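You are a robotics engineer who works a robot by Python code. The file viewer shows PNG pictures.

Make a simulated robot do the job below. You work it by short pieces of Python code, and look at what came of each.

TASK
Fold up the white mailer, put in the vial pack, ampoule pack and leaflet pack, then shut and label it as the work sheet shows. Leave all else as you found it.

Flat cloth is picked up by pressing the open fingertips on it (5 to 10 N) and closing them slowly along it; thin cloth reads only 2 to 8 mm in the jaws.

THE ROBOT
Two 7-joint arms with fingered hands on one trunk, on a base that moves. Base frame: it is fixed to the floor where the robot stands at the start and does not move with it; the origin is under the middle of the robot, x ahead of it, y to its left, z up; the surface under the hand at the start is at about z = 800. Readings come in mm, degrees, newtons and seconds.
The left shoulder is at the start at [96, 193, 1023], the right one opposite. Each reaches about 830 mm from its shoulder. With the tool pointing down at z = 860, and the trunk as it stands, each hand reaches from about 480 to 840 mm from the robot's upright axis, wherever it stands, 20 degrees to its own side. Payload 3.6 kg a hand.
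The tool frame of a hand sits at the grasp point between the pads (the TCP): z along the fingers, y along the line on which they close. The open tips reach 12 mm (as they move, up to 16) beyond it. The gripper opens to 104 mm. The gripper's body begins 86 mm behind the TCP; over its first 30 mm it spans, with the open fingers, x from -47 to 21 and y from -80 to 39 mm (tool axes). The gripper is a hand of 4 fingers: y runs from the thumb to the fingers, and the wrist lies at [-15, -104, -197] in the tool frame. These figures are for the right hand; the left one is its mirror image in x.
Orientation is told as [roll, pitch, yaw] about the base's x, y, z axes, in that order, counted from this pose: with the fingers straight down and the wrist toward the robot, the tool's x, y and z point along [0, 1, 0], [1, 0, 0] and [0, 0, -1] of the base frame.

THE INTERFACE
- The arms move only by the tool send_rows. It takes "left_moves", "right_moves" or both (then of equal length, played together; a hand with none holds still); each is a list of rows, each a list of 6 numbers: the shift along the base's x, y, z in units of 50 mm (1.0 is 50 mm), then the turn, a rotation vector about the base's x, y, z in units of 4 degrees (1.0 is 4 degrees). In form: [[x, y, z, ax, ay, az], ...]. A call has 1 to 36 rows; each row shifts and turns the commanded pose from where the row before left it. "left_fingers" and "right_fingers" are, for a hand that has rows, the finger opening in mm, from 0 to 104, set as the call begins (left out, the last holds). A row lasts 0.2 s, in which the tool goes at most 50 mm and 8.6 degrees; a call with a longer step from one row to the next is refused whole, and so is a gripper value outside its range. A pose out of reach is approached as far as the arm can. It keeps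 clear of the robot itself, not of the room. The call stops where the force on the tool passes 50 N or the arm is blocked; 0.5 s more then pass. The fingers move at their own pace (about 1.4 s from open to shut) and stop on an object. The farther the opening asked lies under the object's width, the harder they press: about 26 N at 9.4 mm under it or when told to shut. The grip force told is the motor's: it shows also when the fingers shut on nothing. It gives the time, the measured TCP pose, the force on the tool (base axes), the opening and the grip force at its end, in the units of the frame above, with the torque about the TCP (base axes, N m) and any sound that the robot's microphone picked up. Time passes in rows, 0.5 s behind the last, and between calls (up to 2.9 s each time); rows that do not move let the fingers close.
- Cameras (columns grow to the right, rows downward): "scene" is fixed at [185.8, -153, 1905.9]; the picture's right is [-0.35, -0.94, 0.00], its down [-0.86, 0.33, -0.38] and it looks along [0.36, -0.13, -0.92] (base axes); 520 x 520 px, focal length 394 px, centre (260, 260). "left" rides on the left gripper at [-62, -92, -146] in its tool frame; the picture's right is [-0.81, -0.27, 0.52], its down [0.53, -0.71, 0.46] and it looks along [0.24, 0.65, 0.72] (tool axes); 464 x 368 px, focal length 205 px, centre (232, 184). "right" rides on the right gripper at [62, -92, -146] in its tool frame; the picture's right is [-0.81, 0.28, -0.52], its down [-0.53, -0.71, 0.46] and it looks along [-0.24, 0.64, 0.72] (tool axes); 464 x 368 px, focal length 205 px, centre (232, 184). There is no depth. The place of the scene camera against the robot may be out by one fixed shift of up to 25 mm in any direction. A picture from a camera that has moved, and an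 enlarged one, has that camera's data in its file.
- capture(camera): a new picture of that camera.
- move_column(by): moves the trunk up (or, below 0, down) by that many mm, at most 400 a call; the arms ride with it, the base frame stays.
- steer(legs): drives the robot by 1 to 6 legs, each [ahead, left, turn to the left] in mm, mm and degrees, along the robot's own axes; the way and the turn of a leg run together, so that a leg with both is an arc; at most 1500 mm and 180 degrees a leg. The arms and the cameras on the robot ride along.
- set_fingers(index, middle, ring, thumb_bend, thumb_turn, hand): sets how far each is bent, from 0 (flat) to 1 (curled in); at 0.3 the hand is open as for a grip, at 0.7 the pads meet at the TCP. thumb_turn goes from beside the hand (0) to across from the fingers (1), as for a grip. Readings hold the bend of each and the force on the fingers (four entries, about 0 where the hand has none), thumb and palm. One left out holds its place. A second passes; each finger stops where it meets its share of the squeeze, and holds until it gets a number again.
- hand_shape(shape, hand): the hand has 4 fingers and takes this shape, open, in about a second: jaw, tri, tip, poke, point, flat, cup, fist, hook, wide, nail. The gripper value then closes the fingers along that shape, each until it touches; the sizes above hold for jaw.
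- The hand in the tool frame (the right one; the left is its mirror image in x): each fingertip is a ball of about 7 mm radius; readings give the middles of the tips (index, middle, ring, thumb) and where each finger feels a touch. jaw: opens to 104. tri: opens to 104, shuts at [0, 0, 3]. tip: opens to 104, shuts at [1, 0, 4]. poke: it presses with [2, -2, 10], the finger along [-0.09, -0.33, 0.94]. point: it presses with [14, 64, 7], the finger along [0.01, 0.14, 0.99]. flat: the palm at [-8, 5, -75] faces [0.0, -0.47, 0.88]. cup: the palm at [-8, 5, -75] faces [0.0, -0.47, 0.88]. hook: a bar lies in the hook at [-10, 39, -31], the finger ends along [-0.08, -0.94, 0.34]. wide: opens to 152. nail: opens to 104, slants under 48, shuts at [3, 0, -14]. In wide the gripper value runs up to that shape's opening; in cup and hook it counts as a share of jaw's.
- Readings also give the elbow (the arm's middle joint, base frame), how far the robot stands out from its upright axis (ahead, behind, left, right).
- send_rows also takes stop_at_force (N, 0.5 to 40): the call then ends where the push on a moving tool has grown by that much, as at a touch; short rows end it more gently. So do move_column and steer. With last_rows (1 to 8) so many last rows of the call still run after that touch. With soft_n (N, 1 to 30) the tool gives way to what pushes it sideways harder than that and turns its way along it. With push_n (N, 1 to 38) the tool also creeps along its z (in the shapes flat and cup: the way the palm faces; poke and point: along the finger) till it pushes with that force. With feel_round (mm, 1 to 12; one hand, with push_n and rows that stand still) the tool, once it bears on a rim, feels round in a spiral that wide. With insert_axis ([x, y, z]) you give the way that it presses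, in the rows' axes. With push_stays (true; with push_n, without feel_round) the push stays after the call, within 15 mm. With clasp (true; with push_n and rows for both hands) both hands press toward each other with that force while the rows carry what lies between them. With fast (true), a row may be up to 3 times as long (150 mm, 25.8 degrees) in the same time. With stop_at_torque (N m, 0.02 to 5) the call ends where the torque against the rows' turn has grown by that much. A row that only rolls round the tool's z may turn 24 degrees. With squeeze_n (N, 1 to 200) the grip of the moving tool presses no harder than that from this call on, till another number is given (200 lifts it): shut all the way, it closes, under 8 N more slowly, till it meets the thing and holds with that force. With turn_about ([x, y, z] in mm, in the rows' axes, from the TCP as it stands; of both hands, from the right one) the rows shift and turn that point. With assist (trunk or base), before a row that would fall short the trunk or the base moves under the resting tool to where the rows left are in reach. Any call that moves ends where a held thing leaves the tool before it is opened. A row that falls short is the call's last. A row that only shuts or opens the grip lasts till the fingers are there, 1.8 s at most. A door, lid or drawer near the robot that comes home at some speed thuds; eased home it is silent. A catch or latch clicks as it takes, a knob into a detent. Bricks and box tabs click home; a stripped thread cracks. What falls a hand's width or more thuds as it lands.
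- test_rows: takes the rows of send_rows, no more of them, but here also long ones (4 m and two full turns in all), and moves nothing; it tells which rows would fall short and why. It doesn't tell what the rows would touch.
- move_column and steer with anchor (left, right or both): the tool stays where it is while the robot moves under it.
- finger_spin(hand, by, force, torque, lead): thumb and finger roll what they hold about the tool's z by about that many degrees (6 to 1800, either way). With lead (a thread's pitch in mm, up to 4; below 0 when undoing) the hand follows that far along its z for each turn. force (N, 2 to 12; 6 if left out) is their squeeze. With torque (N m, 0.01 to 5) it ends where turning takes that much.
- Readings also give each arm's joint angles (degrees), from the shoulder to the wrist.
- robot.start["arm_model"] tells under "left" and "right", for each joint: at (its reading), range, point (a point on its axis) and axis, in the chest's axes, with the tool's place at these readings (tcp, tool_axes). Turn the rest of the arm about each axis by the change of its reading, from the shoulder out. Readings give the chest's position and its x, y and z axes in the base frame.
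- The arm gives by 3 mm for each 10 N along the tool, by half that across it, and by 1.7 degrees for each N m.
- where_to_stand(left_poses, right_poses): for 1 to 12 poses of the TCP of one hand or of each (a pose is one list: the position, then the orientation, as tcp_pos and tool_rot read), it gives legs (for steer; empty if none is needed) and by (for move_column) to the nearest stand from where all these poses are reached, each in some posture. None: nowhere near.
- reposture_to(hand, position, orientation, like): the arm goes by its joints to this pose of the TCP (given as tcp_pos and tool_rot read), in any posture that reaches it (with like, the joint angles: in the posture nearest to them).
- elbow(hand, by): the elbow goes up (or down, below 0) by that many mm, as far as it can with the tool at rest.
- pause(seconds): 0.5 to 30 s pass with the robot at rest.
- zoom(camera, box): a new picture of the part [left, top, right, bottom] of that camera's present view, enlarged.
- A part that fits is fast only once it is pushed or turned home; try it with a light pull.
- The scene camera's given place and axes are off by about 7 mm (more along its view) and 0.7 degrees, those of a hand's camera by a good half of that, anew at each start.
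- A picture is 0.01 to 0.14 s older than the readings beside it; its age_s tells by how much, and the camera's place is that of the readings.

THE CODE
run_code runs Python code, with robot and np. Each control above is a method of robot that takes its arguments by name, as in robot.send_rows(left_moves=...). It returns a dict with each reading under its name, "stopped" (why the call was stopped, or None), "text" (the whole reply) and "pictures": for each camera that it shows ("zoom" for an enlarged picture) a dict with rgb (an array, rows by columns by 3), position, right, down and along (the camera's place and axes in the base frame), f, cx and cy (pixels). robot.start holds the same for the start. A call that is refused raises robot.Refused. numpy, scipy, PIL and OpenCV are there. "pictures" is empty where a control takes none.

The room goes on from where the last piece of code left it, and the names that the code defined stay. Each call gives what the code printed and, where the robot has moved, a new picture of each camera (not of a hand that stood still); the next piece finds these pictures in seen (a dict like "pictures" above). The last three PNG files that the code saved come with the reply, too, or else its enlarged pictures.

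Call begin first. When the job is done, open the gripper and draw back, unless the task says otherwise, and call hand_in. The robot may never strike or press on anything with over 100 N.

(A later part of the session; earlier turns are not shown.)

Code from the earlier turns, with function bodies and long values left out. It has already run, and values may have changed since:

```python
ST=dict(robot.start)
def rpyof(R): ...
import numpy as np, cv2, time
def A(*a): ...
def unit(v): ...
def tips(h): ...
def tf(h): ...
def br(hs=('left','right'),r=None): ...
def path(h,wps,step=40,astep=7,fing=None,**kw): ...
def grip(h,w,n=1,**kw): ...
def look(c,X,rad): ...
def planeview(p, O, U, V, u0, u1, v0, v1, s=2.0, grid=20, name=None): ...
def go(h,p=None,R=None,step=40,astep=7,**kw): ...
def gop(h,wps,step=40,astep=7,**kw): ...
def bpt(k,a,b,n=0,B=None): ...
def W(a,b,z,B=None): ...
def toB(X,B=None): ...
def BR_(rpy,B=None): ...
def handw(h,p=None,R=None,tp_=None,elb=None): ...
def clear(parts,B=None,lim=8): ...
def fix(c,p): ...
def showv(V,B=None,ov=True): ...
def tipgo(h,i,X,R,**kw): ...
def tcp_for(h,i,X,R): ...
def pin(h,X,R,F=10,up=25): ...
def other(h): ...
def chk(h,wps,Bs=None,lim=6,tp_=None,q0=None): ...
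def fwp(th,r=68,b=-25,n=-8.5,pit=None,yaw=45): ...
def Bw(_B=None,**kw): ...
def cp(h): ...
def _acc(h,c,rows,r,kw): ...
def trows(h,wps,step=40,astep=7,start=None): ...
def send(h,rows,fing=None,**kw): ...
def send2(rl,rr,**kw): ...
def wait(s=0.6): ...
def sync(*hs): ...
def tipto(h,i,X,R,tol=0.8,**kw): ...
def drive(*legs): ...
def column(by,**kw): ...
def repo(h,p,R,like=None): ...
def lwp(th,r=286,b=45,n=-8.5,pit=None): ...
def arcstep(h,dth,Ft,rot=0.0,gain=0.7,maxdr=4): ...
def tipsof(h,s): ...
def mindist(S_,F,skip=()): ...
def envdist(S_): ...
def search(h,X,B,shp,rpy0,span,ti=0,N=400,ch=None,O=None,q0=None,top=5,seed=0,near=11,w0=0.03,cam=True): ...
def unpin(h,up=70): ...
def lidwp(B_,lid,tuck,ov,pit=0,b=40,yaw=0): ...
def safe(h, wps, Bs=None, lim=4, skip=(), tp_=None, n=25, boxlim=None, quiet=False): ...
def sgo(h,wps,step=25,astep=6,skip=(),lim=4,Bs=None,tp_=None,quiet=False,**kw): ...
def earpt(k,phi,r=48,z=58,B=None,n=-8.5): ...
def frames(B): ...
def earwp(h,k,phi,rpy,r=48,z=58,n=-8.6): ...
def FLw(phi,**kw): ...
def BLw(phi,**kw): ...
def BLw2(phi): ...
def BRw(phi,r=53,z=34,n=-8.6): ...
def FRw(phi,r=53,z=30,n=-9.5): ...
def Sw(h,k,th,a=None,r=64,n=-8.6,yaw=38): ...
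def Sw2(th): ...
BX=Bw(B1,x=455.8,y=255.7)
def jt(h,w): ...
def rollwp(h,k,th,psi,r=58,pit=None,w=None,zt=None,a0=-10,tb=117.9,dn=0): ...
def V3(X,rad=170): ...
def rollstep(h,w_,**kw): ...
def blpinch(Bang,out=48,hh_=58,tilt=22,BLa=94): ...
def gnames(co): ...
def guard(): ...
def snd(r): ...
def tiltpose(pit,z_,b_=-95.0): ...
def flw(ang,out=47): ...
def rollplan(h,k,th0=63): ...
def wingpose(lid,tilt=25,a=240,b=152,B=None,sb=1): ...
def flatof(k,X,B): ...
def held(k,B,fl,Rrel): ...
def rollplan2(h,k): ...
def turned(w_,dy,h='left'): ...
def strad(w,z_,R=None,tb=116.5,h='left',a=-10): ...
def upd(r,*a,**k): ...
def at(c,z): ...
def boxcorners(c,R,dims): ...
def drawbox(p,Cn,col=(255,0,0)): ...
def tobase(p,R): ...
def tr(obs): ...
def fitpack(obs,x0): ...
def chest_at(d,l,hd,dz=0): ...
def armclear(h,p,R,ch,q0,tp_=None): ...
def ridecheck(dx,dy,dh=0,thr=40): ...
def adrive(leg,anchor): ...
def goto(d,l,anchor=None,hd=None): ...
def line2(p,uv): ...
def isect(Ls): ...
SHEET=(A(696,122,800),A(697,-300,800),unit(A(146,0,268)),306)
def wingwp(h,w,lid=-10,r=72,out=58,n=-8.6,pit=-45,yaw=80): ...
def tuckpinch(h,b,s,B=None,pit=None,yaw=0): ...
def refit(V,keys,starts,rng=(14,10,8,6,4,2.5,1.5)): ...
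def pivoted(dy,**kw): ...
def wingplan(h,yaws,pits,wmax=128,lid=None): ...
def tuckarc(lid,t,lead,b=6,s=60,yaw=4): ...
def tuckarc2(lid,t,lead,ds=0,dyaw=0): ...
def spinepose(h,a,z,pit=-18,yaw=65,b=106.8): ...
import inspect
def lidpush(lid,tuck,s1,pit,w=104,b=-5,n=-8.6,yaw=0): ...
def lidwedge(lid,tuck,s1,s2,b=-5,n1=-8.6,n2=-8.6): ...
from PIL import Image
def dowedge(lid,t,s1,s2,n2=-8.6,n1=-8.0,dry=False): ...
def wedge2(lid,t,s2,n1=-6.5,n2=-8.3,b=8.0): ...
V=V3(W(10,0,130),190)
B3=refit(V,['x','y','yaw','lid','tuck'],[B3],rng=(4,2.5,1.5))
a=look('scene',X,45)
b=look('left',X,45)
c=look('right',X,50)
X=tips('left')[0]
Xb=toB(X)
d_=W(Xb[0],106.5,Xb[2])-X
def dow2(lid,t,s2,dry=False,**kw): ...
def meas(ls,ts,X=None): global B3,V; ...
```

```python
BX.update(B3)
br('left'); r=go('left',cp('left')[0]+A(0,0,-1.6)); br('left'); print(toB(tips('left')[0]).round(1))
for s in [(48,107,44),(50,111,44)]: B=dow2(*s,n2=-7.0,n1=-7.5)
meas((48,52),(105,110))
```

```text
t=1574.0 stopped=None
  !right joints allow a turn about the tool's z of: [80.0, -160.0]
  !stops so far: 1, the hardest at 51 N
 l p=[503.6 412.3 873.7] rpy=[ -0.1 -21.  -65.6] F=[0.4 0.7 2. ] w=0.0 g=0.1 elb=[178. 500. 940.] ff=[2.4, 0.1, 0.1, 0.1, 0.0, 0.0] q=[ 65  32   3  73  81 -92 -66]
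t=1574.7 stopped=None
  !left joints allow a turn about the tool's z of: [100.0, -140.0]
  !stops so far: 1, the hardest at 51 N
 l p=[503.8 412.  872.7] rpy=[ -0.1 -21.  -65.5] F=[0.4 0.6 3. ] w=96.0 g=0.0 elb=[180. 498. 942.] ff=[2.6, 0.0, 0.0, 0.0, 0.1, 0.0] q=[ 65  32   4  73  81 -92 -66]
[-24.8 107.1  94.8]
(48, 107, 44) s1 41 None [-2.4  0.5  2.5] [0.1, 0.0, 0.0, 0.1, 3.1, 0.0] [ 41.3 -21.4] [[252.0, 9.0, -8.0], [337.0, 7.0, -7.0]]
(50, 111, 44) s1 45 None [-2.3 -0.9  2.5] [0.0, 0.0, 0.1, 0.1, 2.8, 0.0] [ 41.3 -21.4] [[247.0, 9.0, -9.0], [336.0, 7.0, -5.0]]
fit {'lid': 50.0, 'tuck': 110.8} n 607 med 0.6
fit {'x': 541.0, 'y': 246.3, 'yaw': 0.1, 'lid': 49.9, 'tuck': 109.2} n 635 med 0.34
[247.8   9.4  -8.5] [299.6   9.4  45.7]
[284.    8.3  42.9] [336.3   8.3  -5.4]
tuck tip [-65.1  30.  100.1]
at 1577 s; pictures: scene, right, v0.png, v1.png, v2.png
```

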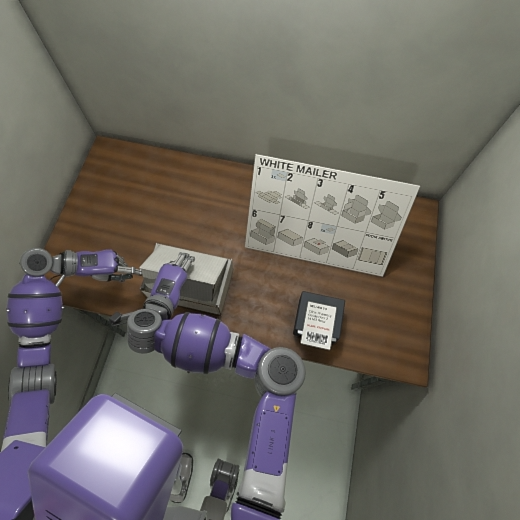

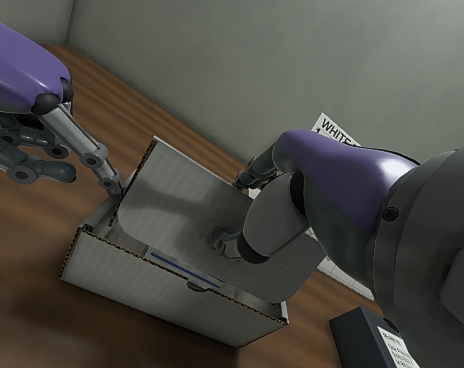

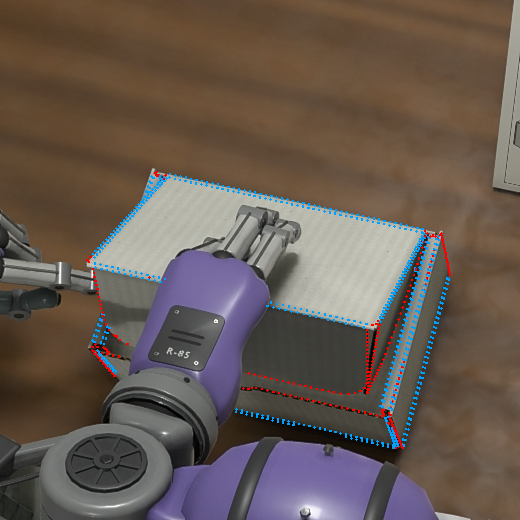

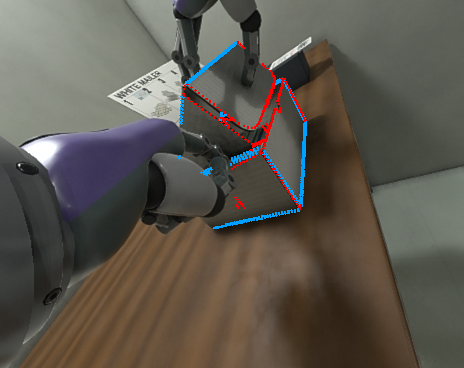

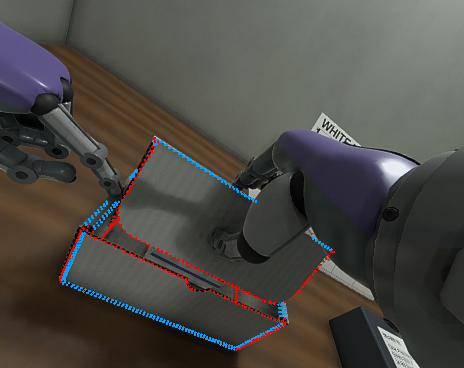

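```python
BX.update(B3)
for i in range(3):
    if ST['left_finger forces'][0]<8:
        r=go('left',cp('left')[0]+A(0,0,-2)); print(ST['left_finger forces'][0],toB(tips('left')[0]).round(1))
B=dow2(53.5,110.5,43.5,n2=-5.6,n1=-8)
meas((52,55),(107,111))
X=W(-67,20,90)
a=look('left',X,90); c=look('right',X,110)
for n_,v in (('a',a),('c',c)): Image.fromarray(v['rgb']).save(n_+'.png')
```

```text
4.4 [-25.8 106.6  93. ]
7.0 [-24.8 105.5  94.6]
9.3 [-25.3 106.4  94.3]
(53.5, 110.5, 43.5) s1 48 None [-1.9 -0.4  1.9] [0.3, 0.1, 0.0, 0.0, 2.9, 0.0] [ 41.3 -22.1] [[246.0, 10.0, -9.0], [336.0, 7.0, -6.0]]
fit {'lid': 57.2, 'tuck': 106.5} n 577 med 0.52
fit {'x': 540.4, 'y': 246.7, 'yaw': 0.5, 'lid': 57.0, 'tuck': 106.7} n 573 med 0.52
[244.6   9.4 -14.3] [293.    9.4  50.7]
[285.5   7.5  34.3] [327.8   7.5  -2.4]
tuck tip [-68.8  30.   84.4]
at 1579 s; pictures: scene, right, v2.png, a.png, c.png
```

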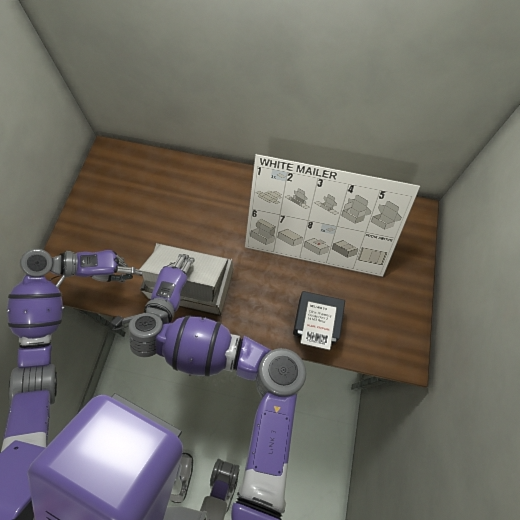

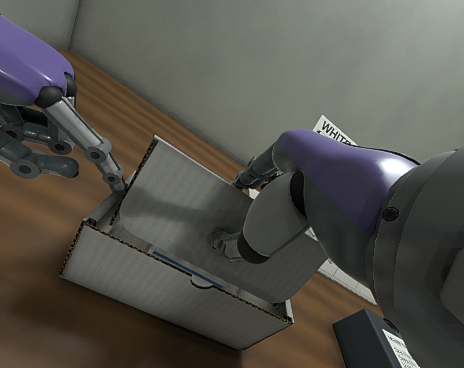

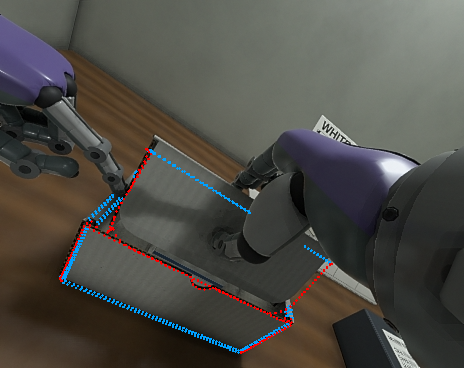

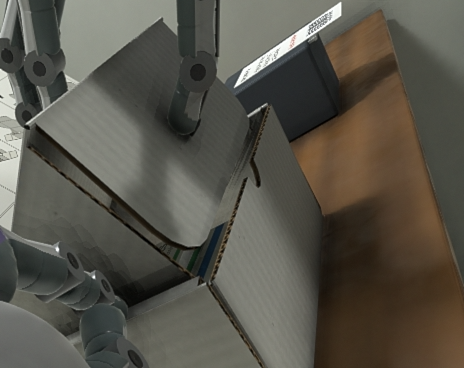

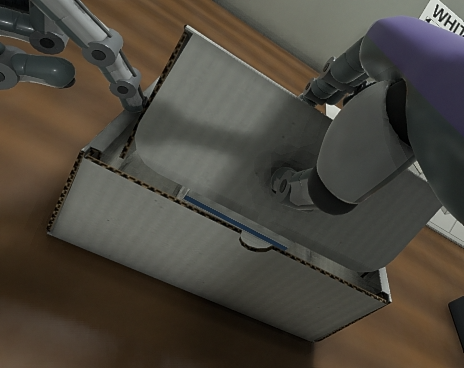

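```python
V2=V+[a,c]
B3=refit(V2,['x','y','yaw','lid','tuck'],[Bw(lid=l,tuck=t) for l in (51,52.5,54) for t in (109,111.5)],rng=(5,3.5,2.5,1.5))
for t_ in tips('right')[[0,3]]: print(flatof('lid',t_,B3).round(1),flatof('tuck',t_,B3).round(1))
print('tuck tip',toB(bpt('tuck',373,30,-1.6,B3),B3).round(1))
showv([V[0],a,c],B3)
```

```text
fit {'x': 540.7, 'y': 247.0, 'yaw': 0.4, 'lid': 53.3, 'tuck': 111.8} n 1023 med 0.51
[245.6   9.1  -8.5] [302.5   9.1  47.4]
[283.3   7.   42.7] [336.1   7.   -6.6]
tuck tip [-62.   30.   91.1]
at 1579 s; pictures: v0.png, v1.png, v2.png
```

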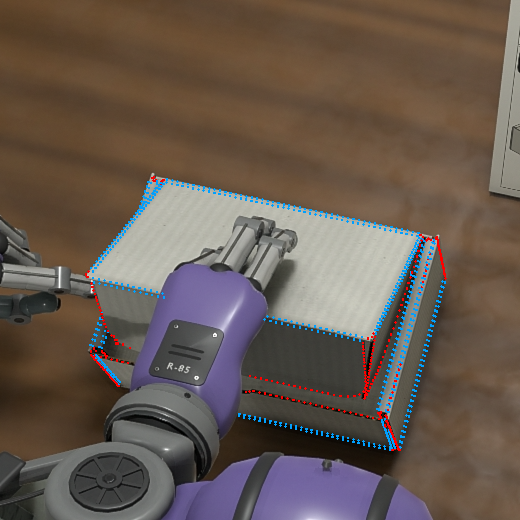

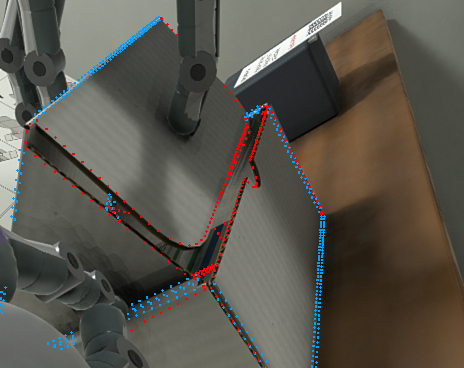

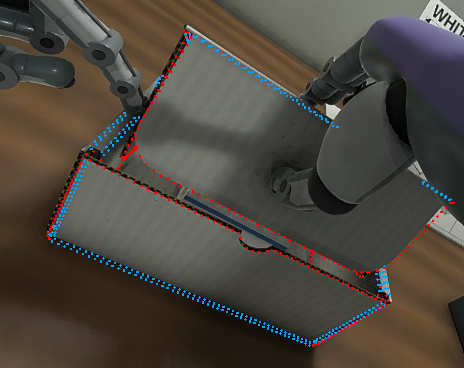

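```python
BX.update(B3)
for s in [(57,110.5,43),(61,109,43),(65,107,43)]: dow2(*s,dry=True,n2=-6.6,n1=-8.2)
for s in [(57,110.5,43),(61,109,43),(65,107,43)]: B=dow2(*s,n2=-6.6,n1=-8.2)
br('left')
V=V3(W(0,0,110),170); X=W(-67,20,90); a=look('left',X,90); c=look('right',X,110)
B3=refit(V+[a,c],['x','y','yaw','lid','tuck'],[Bw(lid=l,tuck=t) for l in (63,65,67) for t in (105,108)],rng=(5,3.5,2.5,1.5))
print('tuck tip',toB(bpt('tuck',373,30,-1.6,B3),B3).round(1))
showv([V[0],a,c],B3)
```

```text
(57, 110.5, 43) s1 46 [499. 251. 934.] [ -0. -25.   0.] {'index-lid': -0.2, 'thumb-tuck': -2.3}
(61, 109, 43) s1 45 [495. 251. 926.] [  0. -29.   0.] {'index-lid': -0.2, 'thumb-tuck': -2.3}
(65, 107, 43) s1 43 [491. 251. 919.] [ -0. -33.   0.] {'index-lid': -0.2, 'thumb-tuck': -2.3}
(57, 110.5, 43) s1 46 None [-2.5 -0.1  1.2] [0.6, 0.1, 0.1, 0.1, 2.3, 0.1] [ 42.7 -22.1] [[245.0, 10.0, -9.0], [336.0, 8.0, -6.0]]
(61, 109, 43) s1 47 None [-0.9 -0.5  1.5] [0.9, 0.1, 0.1, 0.0, 2.1, 0.0] [ 42.7 -22.1] [[246.0, 10.0, -7.0], [337.0, 7.0, -7.0]]
(65, 107, 43) s1 46 None [-1.1  0.1  2.2] [1.0, 0.0, 0.0, 0.0, 1.9, 0.0] [ 42.5 -21.5] [[247.0, 10.0, -8.0], [336.0, 7.0, -6.0]]
t=1582.1 stopped=None
  !right joints allow a turn about the tool's z of: [40.0, -100.0]
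  !stops so far: 1, the hardest at 51 N
 l p=[503.2 411.8 871.8] rpy=[ -0.1 -22.2 -65.5] F=[ 1.6  0.5 10.6] w=96.0 g=0.0 elb=[180. 498. 939.] ff=[11.2, 0.1, 0.0, 0.0, 0.0, 0.0] q=[ 64  31   4  72  82 -92 -67]
fit {'x': 540.5, 'y': 245.4, 'yaw': -0.2, 'lid': 61.8, 'tuck': 110.5} n 700 med 0.41
tuck tip [-62.8  30.   72.1]
at 1582 s; pictures: scene, right, left, v0.png, v1.png, v2.png
```

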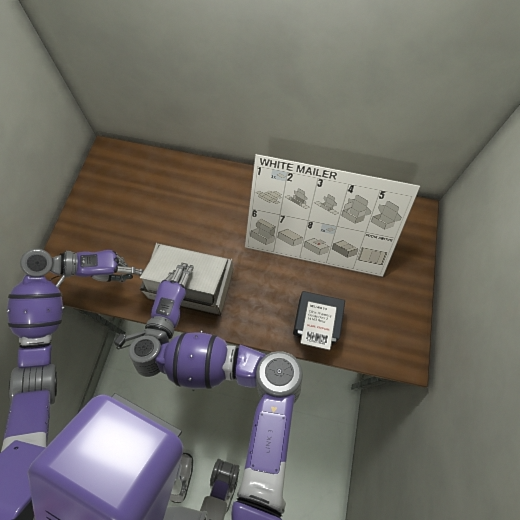

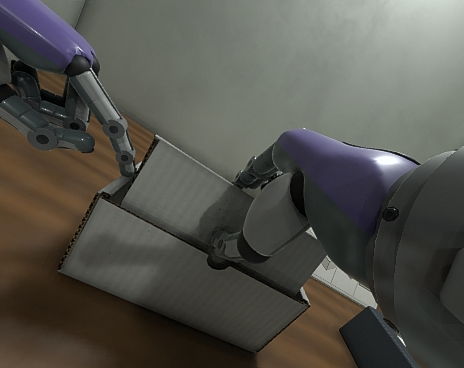

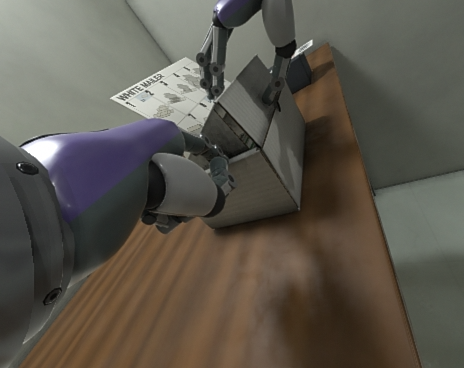

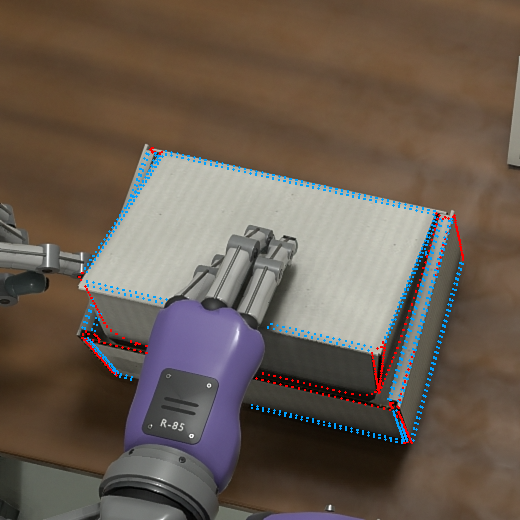

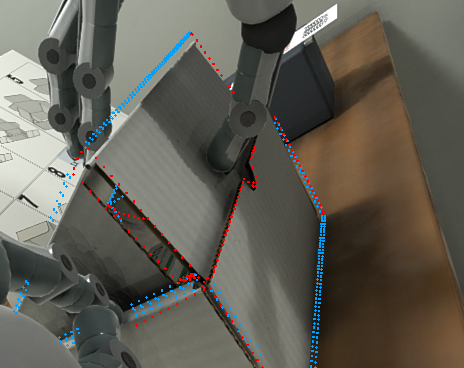

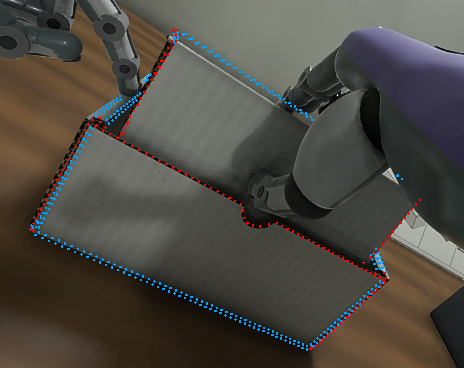

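```python
BX.update(x=540.6,y=246.6,yaw=0.1,lid=64.5,tuck=107)
r=upd(robot.set_fingers(thumb_bend=0.3,hand='right')); br('right'); print(ST['right_fingertips'],ST['right_bend'])
r=wait(0.5); print(ST['right_fingertips'],ST['right_bend'],ST['right_finger forces'])
for t_ in tips('right'): print(toB(t_).round(1),flatof('lid',t_,BX).round(1))
V=V3(W(0,0,110),170)
B3=refit(V,['x','y','yaw','lid','tuck'],[Bw(lid=l,tuck=t) for l in (60,63,66) for t in (105,)],rng=(5,3.5,2.5,1.5))
showv(V,B3)
```

```text
t=1583.8 stopped=None
  !stops so far: 1, the hardest at 51 N
 r p=[491.7 250.5 917.5] rpy=[  0.1 -31.9   0.2] F=[-0.1  0.5  0.3] w=83.5 g=0.1 elb=[ 313.  -54. 1056.] ff=[0.3, 0.0, 0.0, 0.0, 0.0, 0.0] q=[105   6 -96 102   5 -96  96]
[[6.1, 42.5, 7.0], [-11.7, 58.8, 4.1], [-26.7, 59.6, 0.6], [-1.8, -54.8, 3.6]] [0.4, 0.3, 0.3, 0.33, 0.98]
[[6.1, 42.5, 7.0], [-11.7, 58.8, 4.1], [-26.7, 59.6, 0.6], [-1.8, -54.8, 3.6]] [0.4, 0.3, 0.3, 0.33, 0.98] [0.1, 0.1, 0.1, 0.0, 0.1, 0.0]
[ -9.1  10.1 132.3] [246.8  10.1  -6.7]
[  3.3  -7.7 143.4] [240.2  -7.7 -21.9]
[  2.2 -22.7 146.7] [242.7 -22.7 -24.5]
[-93.4   2.   83.8] [302.9   2.   72.9]
fit {'x': 540.4, 'y': 245.3, 'yaw': -0.2, 'lid': 63.7, 'tuck': 108.4} n 482 med 0.45
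at 1584 s; pictures: scene, right, left, v0.png, v1.png, v2.png
```

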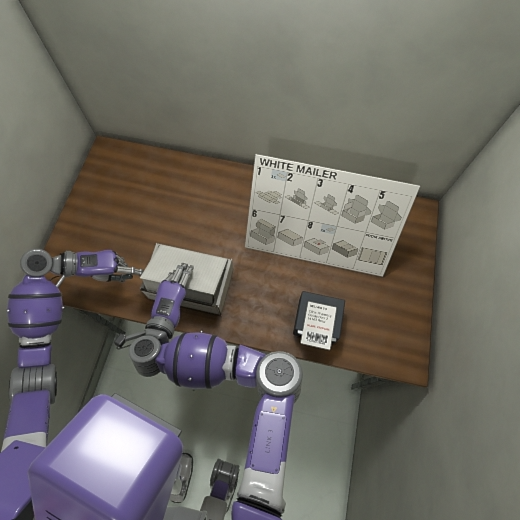

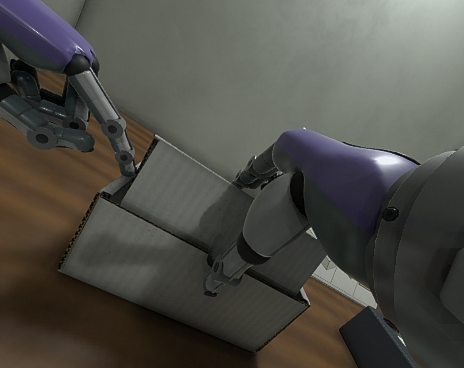

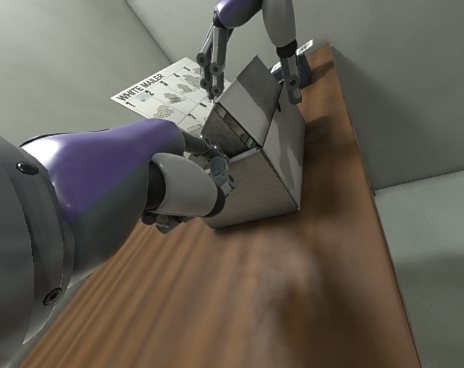

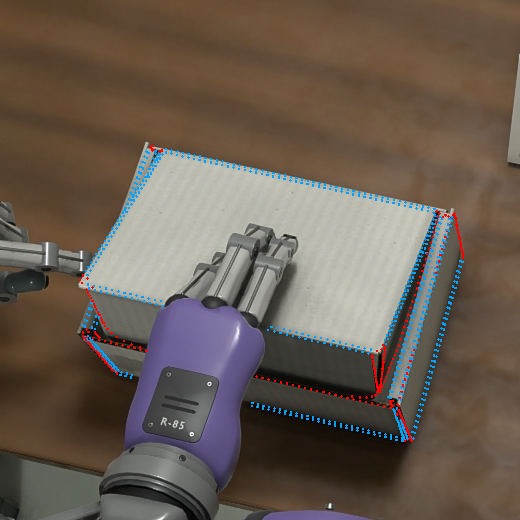

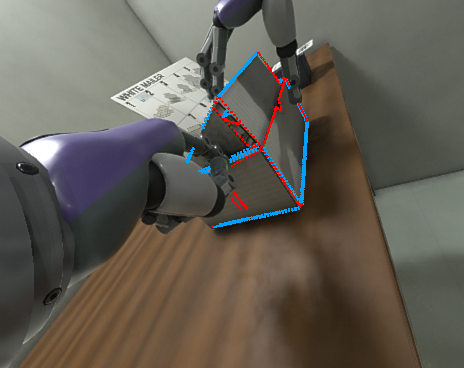

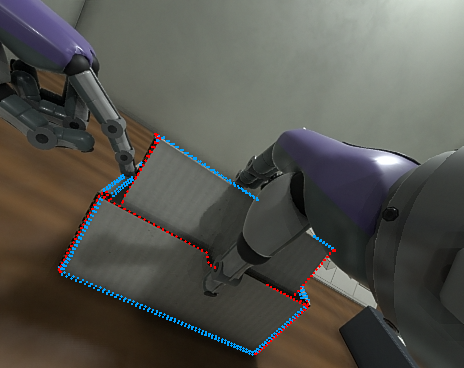

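```python
BX.update(x=540.5,y=246.2,yaw=0.0,lid=64,tuck=106.5)
p,R=cp('left')
r=gop('left',[(p+A(0,2,9),R),(p+A(-3,25,22),R),(p+A(-15,50,45),R)],step=10); br('left')
def lidpress(lid,s1,pit,n=-6.7,b=5):
    B=Bw(lid=lid,tuck=90+(90-lid)*0.62); R=BR_([0,pit,0]); t=np.array(ST['right_fingertips'])[0]
    return (bpt('lid',293-s1,b,n,B)-R@t,R),B
for l,s1,pit in ((70,44,-30),(77,42,-28),(84,40,-26),(90,40,-25),(94,40,-25)):
    w_,B=lidpress(l,s1,pit); print(l,w_[0].round(),clear(handw('right',*w_),B,12))
```

```text
t=1586.5 stopped=None
  !left joints allow a turn about the tool's z of: [100.0, -130.0]
  !stops so far: 1, the hardest at 51 N
 l p=[487.5 461.5 910.8] rpy=[  0.  -20.7 -65.7] F=[-0.6  0.1  0.7] w=96.0 g=0.1 elb=[178. 523. 963.] ff=[0.0, 0.0, 0.0, 0.0, 0.0, 0.0] q=[ 67  37   6  72  85 -98 -66]
70 [485. 245. 912.] {'index-lid': -1.7}
77 [479. 245. 904.] {'index-lid': -1.7, 'middle-lid': 11.1}
84 [474. 245. 894.] {'index-lid': -1.7, 'middle-lid': 9.3}
90 [473. 245. 885.] {'index-lid': -1.7, 'middle-lid': 7.7, 'ring-lid': 11.2}
94 [472. 245. 878.] {'index-lid': -1.7, 'middle-lid': 6.7, 'ring-lid': 10.3}
at 1586 s; pictures: scene, left
```

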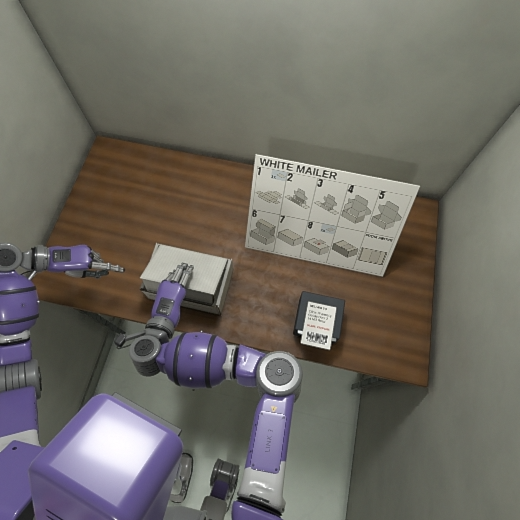

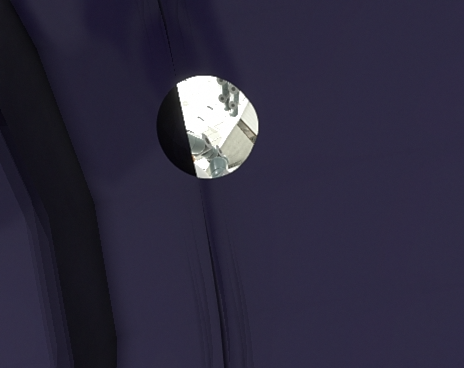

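```python
r=sgo('left',[(A(490,425,905),BR_([0,-32,-62]))],lim=5); br('left')
for l,s1,pit in ((70,44,-30),(77,42,-28),(84,40,-26),(89,40,-25)):
    w_,B=lidpress(l,s1,pit,b=8); r=path('right',[w_],step=4,astep=2,stop_at_force=10)
    print(l,r['stopped'],np.round(tf('right'),1),ST['right_finger forces'],toB(tips('right')[0]).round(1))
    if r['stopped']: break
V=V3(W(0,0,80),170)
B3=refit(V,['x','y','yaw','lid'],[Bw(lid=l,tuck=91) for l in (84,88,91)],rng=(5,3.5,2.5,1.5))
showv(V,B3,False)
```

```text
left near: {} q_end [ 59  33  11  78  91 -89 -65]
t=1587.5 stopped=None
  !left joints allow a turn about the tool's z of: [110.0, -130.0]
  !stops so far: 1, the hardest at 51 N
 l p=[489.6 424.1 910.1] rpy=[ -0.1 -31.9 -61.9] F=[ 0.3 -0.3  0.1] w=96.0 g=0.0 elb=[157. 503. 926.] ff=[0.0, 0.0, 0.1, 0.1, 0.0, 0.0] q=[ 59  32  13  79  89 -91 -64]
70 None [1.3 0.8 2.1] [1.7, 0.0, 0.0, 0.0, 0.1, 0.1] [-12.3   9.7 127.4]
77 None [ 1.1 -0.1  2.4] [1.9, 0.0, 0.1, 0.0, 0.0, 0.0] [-21.4   8.7 116.3]
84 None [0.6 0.3 1.5] [1.7, 0.1, 0.0, 0.0, 0.0, 0.0] [-25.2   7.3 105.1]
89 None [ 1.4 -0.6  2. ] [1.6, 0.1, 0.0, 0.1, 0.0, 0.0] [-26.9   6.2  97.5]
fit {'x': 539.3, 'y': 244.7, 'yaw': 0.4, 'lid': 84.2} n 400 med 0.43
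at 1592 s; pictures: scene, right, left, v0.png, v1.png, v2.png
```

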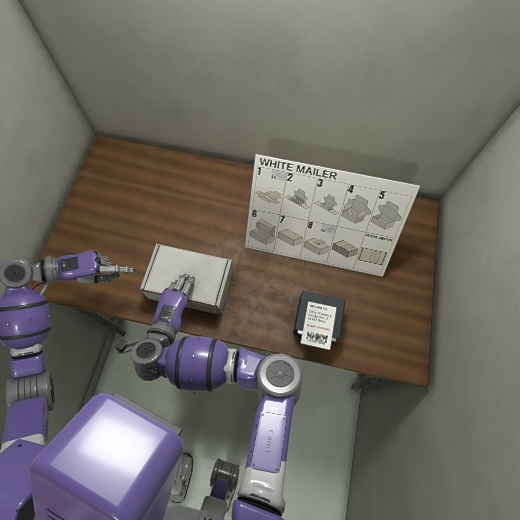

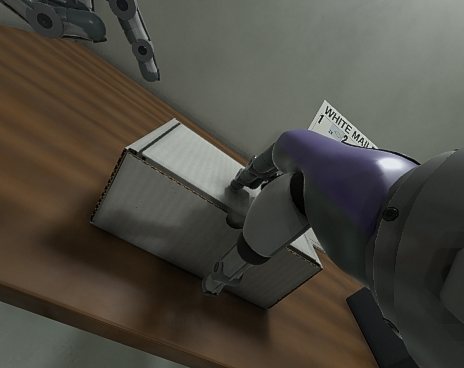

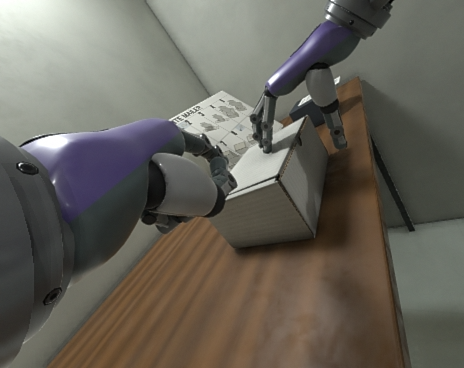

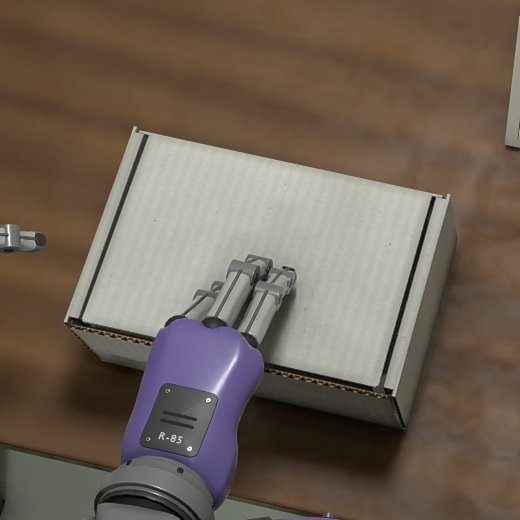

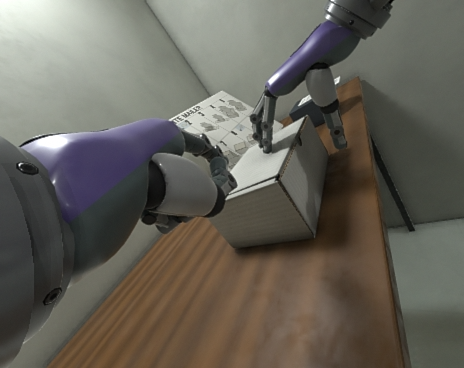

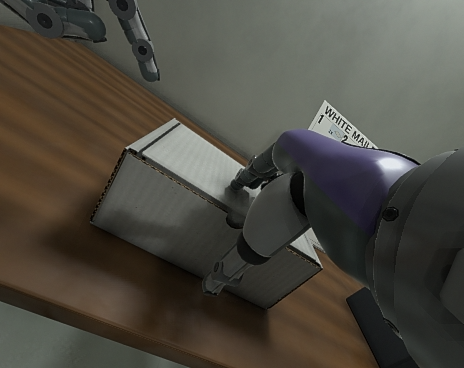

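```python
for i in range(4):
    r=send('right',[[0,0,-0.02,0,0,0]]*3,stop_at_force=5)
    print(r['stopped'],np.round(tf('right'),1),ST['right_finger forces'],toB(tips('right')[0]).round(1),ST['right_fingertips'][0])
    if r['stopped'] or ST['right_finger forces'][0]>5: break
a=look('left',W(-30,30,88),100); c=look('right',W(-30,30,88),110); s=look('scene',W(0,0,88),150)
for n_,v in (('a',a),('c',c),('b',s)): Image.fromarray(v['rgb']).save(n_+'.png')
```

```text
None [ 1. -1.  1.] [1.5, 0.0, 0.0, 0.0, 0.0, 0.0] [-26.2   7.9  94. ] [6.2, 45.5, 6.1]
None [ 1.5 -0.4  1.6] [1.8, 0.0, 0.1, 0.0, 0.0, 0.1] [-26.8   9.1  90.9] [6.2, 45.5, 6.1]
None [-1.2 -0.9  4.9] [4.6, 0.0, 0.0, 0.0, 0.0, 0.1] [-26.4   8.3  90.1] [6.2, 46.4, 5.6]
None [-1.8 -0.1  6.8] [7.5, 0.0, 0.1, 0.0, 0.1, 0.0] [-27.6   9.3  88.7] [6.2, 46.4, 5.6]
at 1596 s; pictures: scene, right, a.png, c.png, b.png
```

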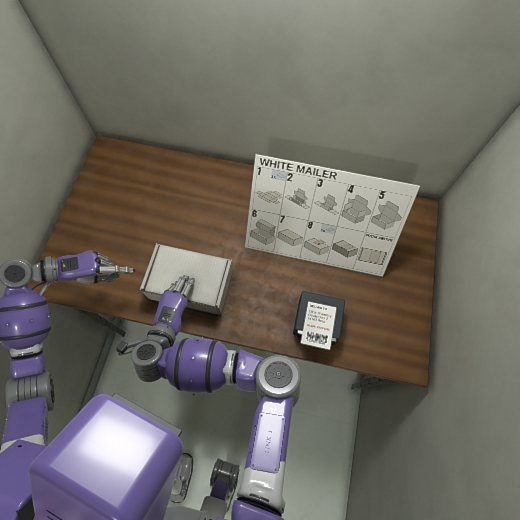

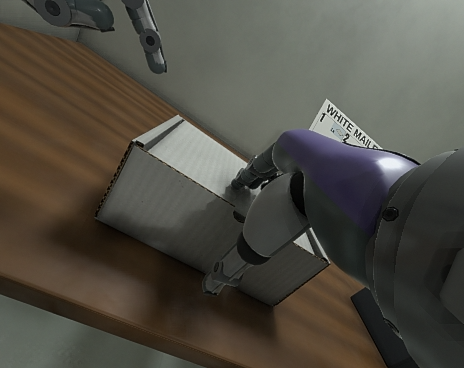

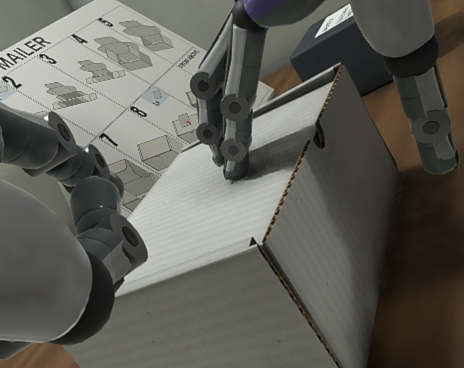

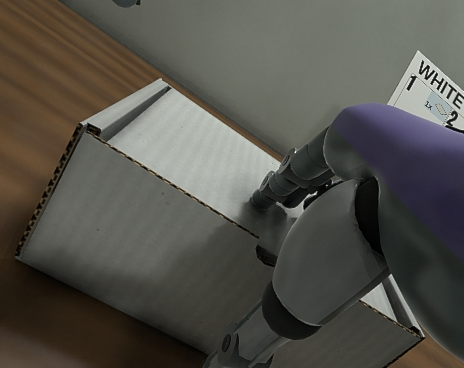

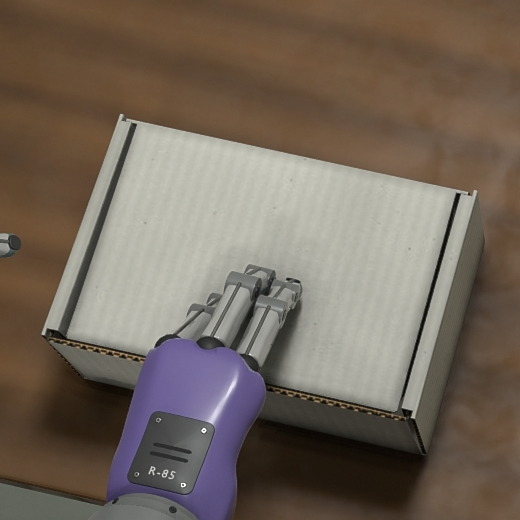

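```python
for i in range(6):
    r=send('right',[[0,0,0.02,0,0,0]]*4)
    print(np.round(tf('right'),1),ST['right_finger forces'][0],toB(tips('right')[0]).round(1))
p,R=cp('right'); r=gop('right',[(p+A(-10,0,35),R)],step=10)
r=wait(2)
V=V3(W(0,0,80),170); a=look('left',W(-30,30,88),100); c=look('right',W(-30,0,88),120)
B3=refit(V+[a,c],['x','y','yaw','lid'],[Bw(lid=l,tuck=90) for l in (84,88,92)],rng=(5,3.5,2.5,1.5))
showv([V[0],a,c],B3,False)
```

```text
[0.3 0.2 3.8] 3.0 [-28.3   8.2  90.8]
[0.4 0.8 0.2] 0.1 [-29.9   8.8  89.7]
[-0.7 -1.1  0.6] 0.0 [-29.4   7.3  94.5]
[-0.9  1.  -0.5] 0.0 [-29.1   7.6  98.2]
[-0.2 -0.  -0.3] 0.1 [-30.1   5.7 101.9]
[-0.6  0.6 -0.2] 0.1 [-30.3   8.7 106.5]
fit {'x': 540.6, 'y': 244.8, 'yaw': -0.1, 'lid': 84.5} n 563 med 0.45
at 1606 s; pictures: scene, right, v0.png, v1.png, v2.png
```

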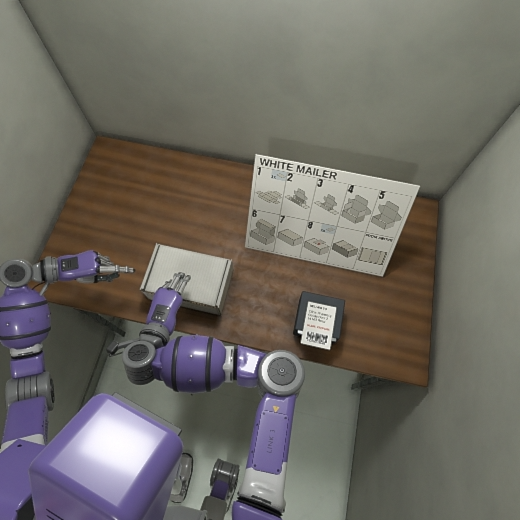

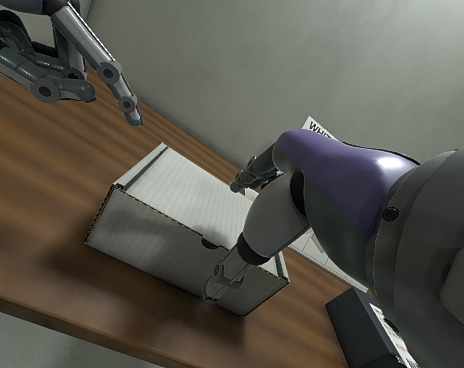

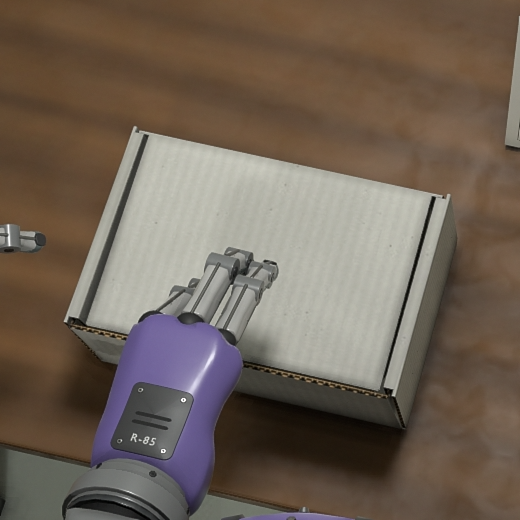

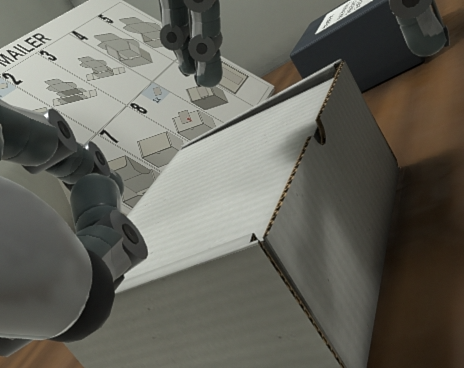

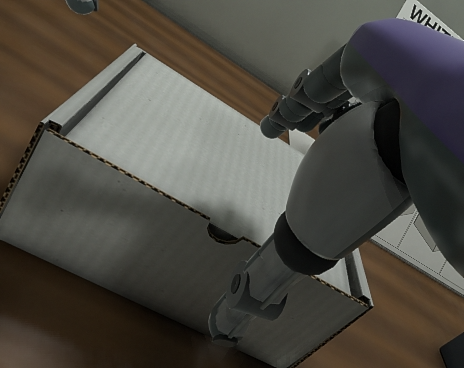

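```python
BX.update(x=540.4,y=245.2,yaw=0.0,lid=93,tuck=87.5,WL=93,WR=95)
p,R=cp('right'); r=gop('right',[(p+A(-10,-10,50),R)],step=20)
r=grip('right',40,4)
wps=[(A(470,60,1000),BR_([0,-40,-8])),(A(560,-215,975),BR_([0,-40,-20]))]
print(safe('right',wps))
print(SHEET if not isinstance(SHEET,dict) else SHEET.keys())
```

```text
right near: {} q_end [109  71 -93 114   1 -63  95]
True
(array([696., 122., 800.]), array([ 697., -300.,  800.]), array([0.5, 0. , 0.9]), 306)
at 1609 s; pictures: scene, right
```

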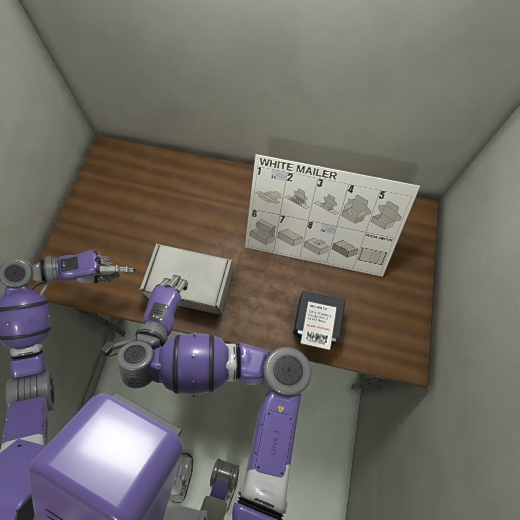

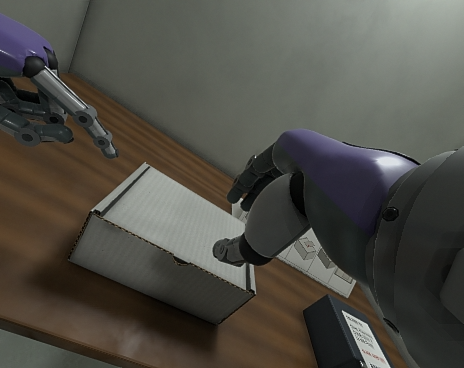

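```python
wps=[(A(490,60,1000),BR_([0,-40,0])),(A(590,-200,985),BR_([0,-39,0])),(A(650,-265,945),BR_([0,-39,0]))]
chk('right',wps)
r=sgo('right',wps[:1],lim=15); br('right')
r=sgo('right',wps[1:],lim=15); br('right')
Us=unit(SHEET[1]-SHEET[0]); Vs=unit(SHEET[2]); print(SHEET[2])
pz=look('right',SHEET[0]+Us*335+Vs*75,115)
Image.fromarray(pz['rgb']).save('a.png')
```

```text
0 err0 [111  43 -93 133   2 -90  92] elb [ 257. -243. 1100.] {} (301, 'index', 'index')
1 err0 [112  73 -93 105   6 -32  86] elb [ 130. -342. 1123.] {} (503, 'cam', 'index')
2 err0 [106  65 -90  79   0 -14  91] elb [ 167. -322. 1102.] {} (554, 'cam', 'index')
right near: {} q_end [112  43 -94 133   2 -90  93]
t=1611.5 stopped=None
  !right joints allow a turn about the tool's z of: [30.0, -90.0]
  !stops so far: 1, the hardest at 51 N
 r p=[ 488.8   61.  1000.4] rpy=[  0.2 -39.9   0.1] F=[-0.1  0.7 -0.9] w=39.7 g=0.0 elb=[ 257. -243. 1102.] ff=[0.1, 0.1, 0.0, 0.0, 0.0, 0.0] q=[111  43 -92 132   2 -90  92]
right near: {} q_end [104  65 -87  79   3 -14  86]
t=1615.1 stopped=None
  !right joints allow a turn about the tool's z of: [150.0, -70.0]
  !stops so far: 1, the hardest at 51 N
 r p=[ 650.2 -265.6  944.4] rpy=[  0.1 -39.2   0.1] F=[0.1 0.4 0.9] w=39.7 g=0.0 elb=[ 165. -319. 1100.] ff=[0.0, 0.0, 0.0, 0.0, 0.0, 0.0] q=[103  65 -87  78   0 -14  89]
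[0.5 0.  0.9]
at 1615 s; pictures: scene, right, a.png
```

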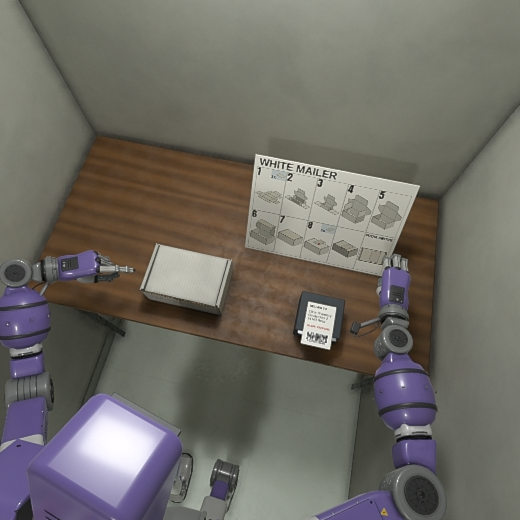

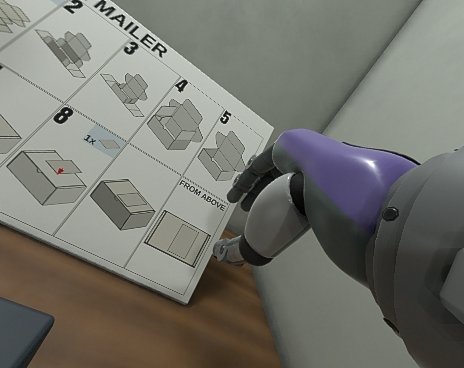

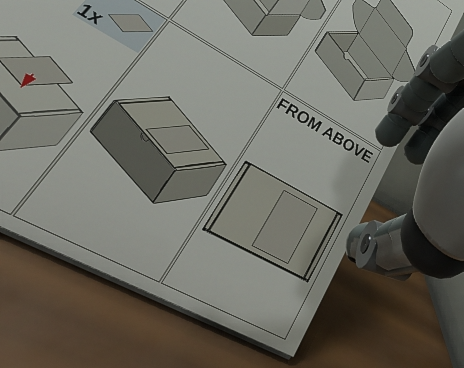

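```python
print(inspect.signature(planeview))
def up(rgb,k=2): return Image.fromarray(rgb).resize((rgb.shape[1]*k,rgb.shape[0]*k),Image.LANCZOS)
zs={}
for nm,px in (('above',(178,238)),('p9',(122,203)),('p8',(47,175))):
    r=robot.zoom(camera='right',box=[px[0]-44,px[1]-35,px[0]+44,px[1]+35]); zs[nm]=r['pictures']['zoom']
    up(zs[nm]['rgb']).save(nm+'.png')
```

```text
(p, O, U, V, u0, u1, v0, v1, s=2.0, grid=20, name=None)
at 1615 s; pictures: above.png, p9.png, p8.png
```

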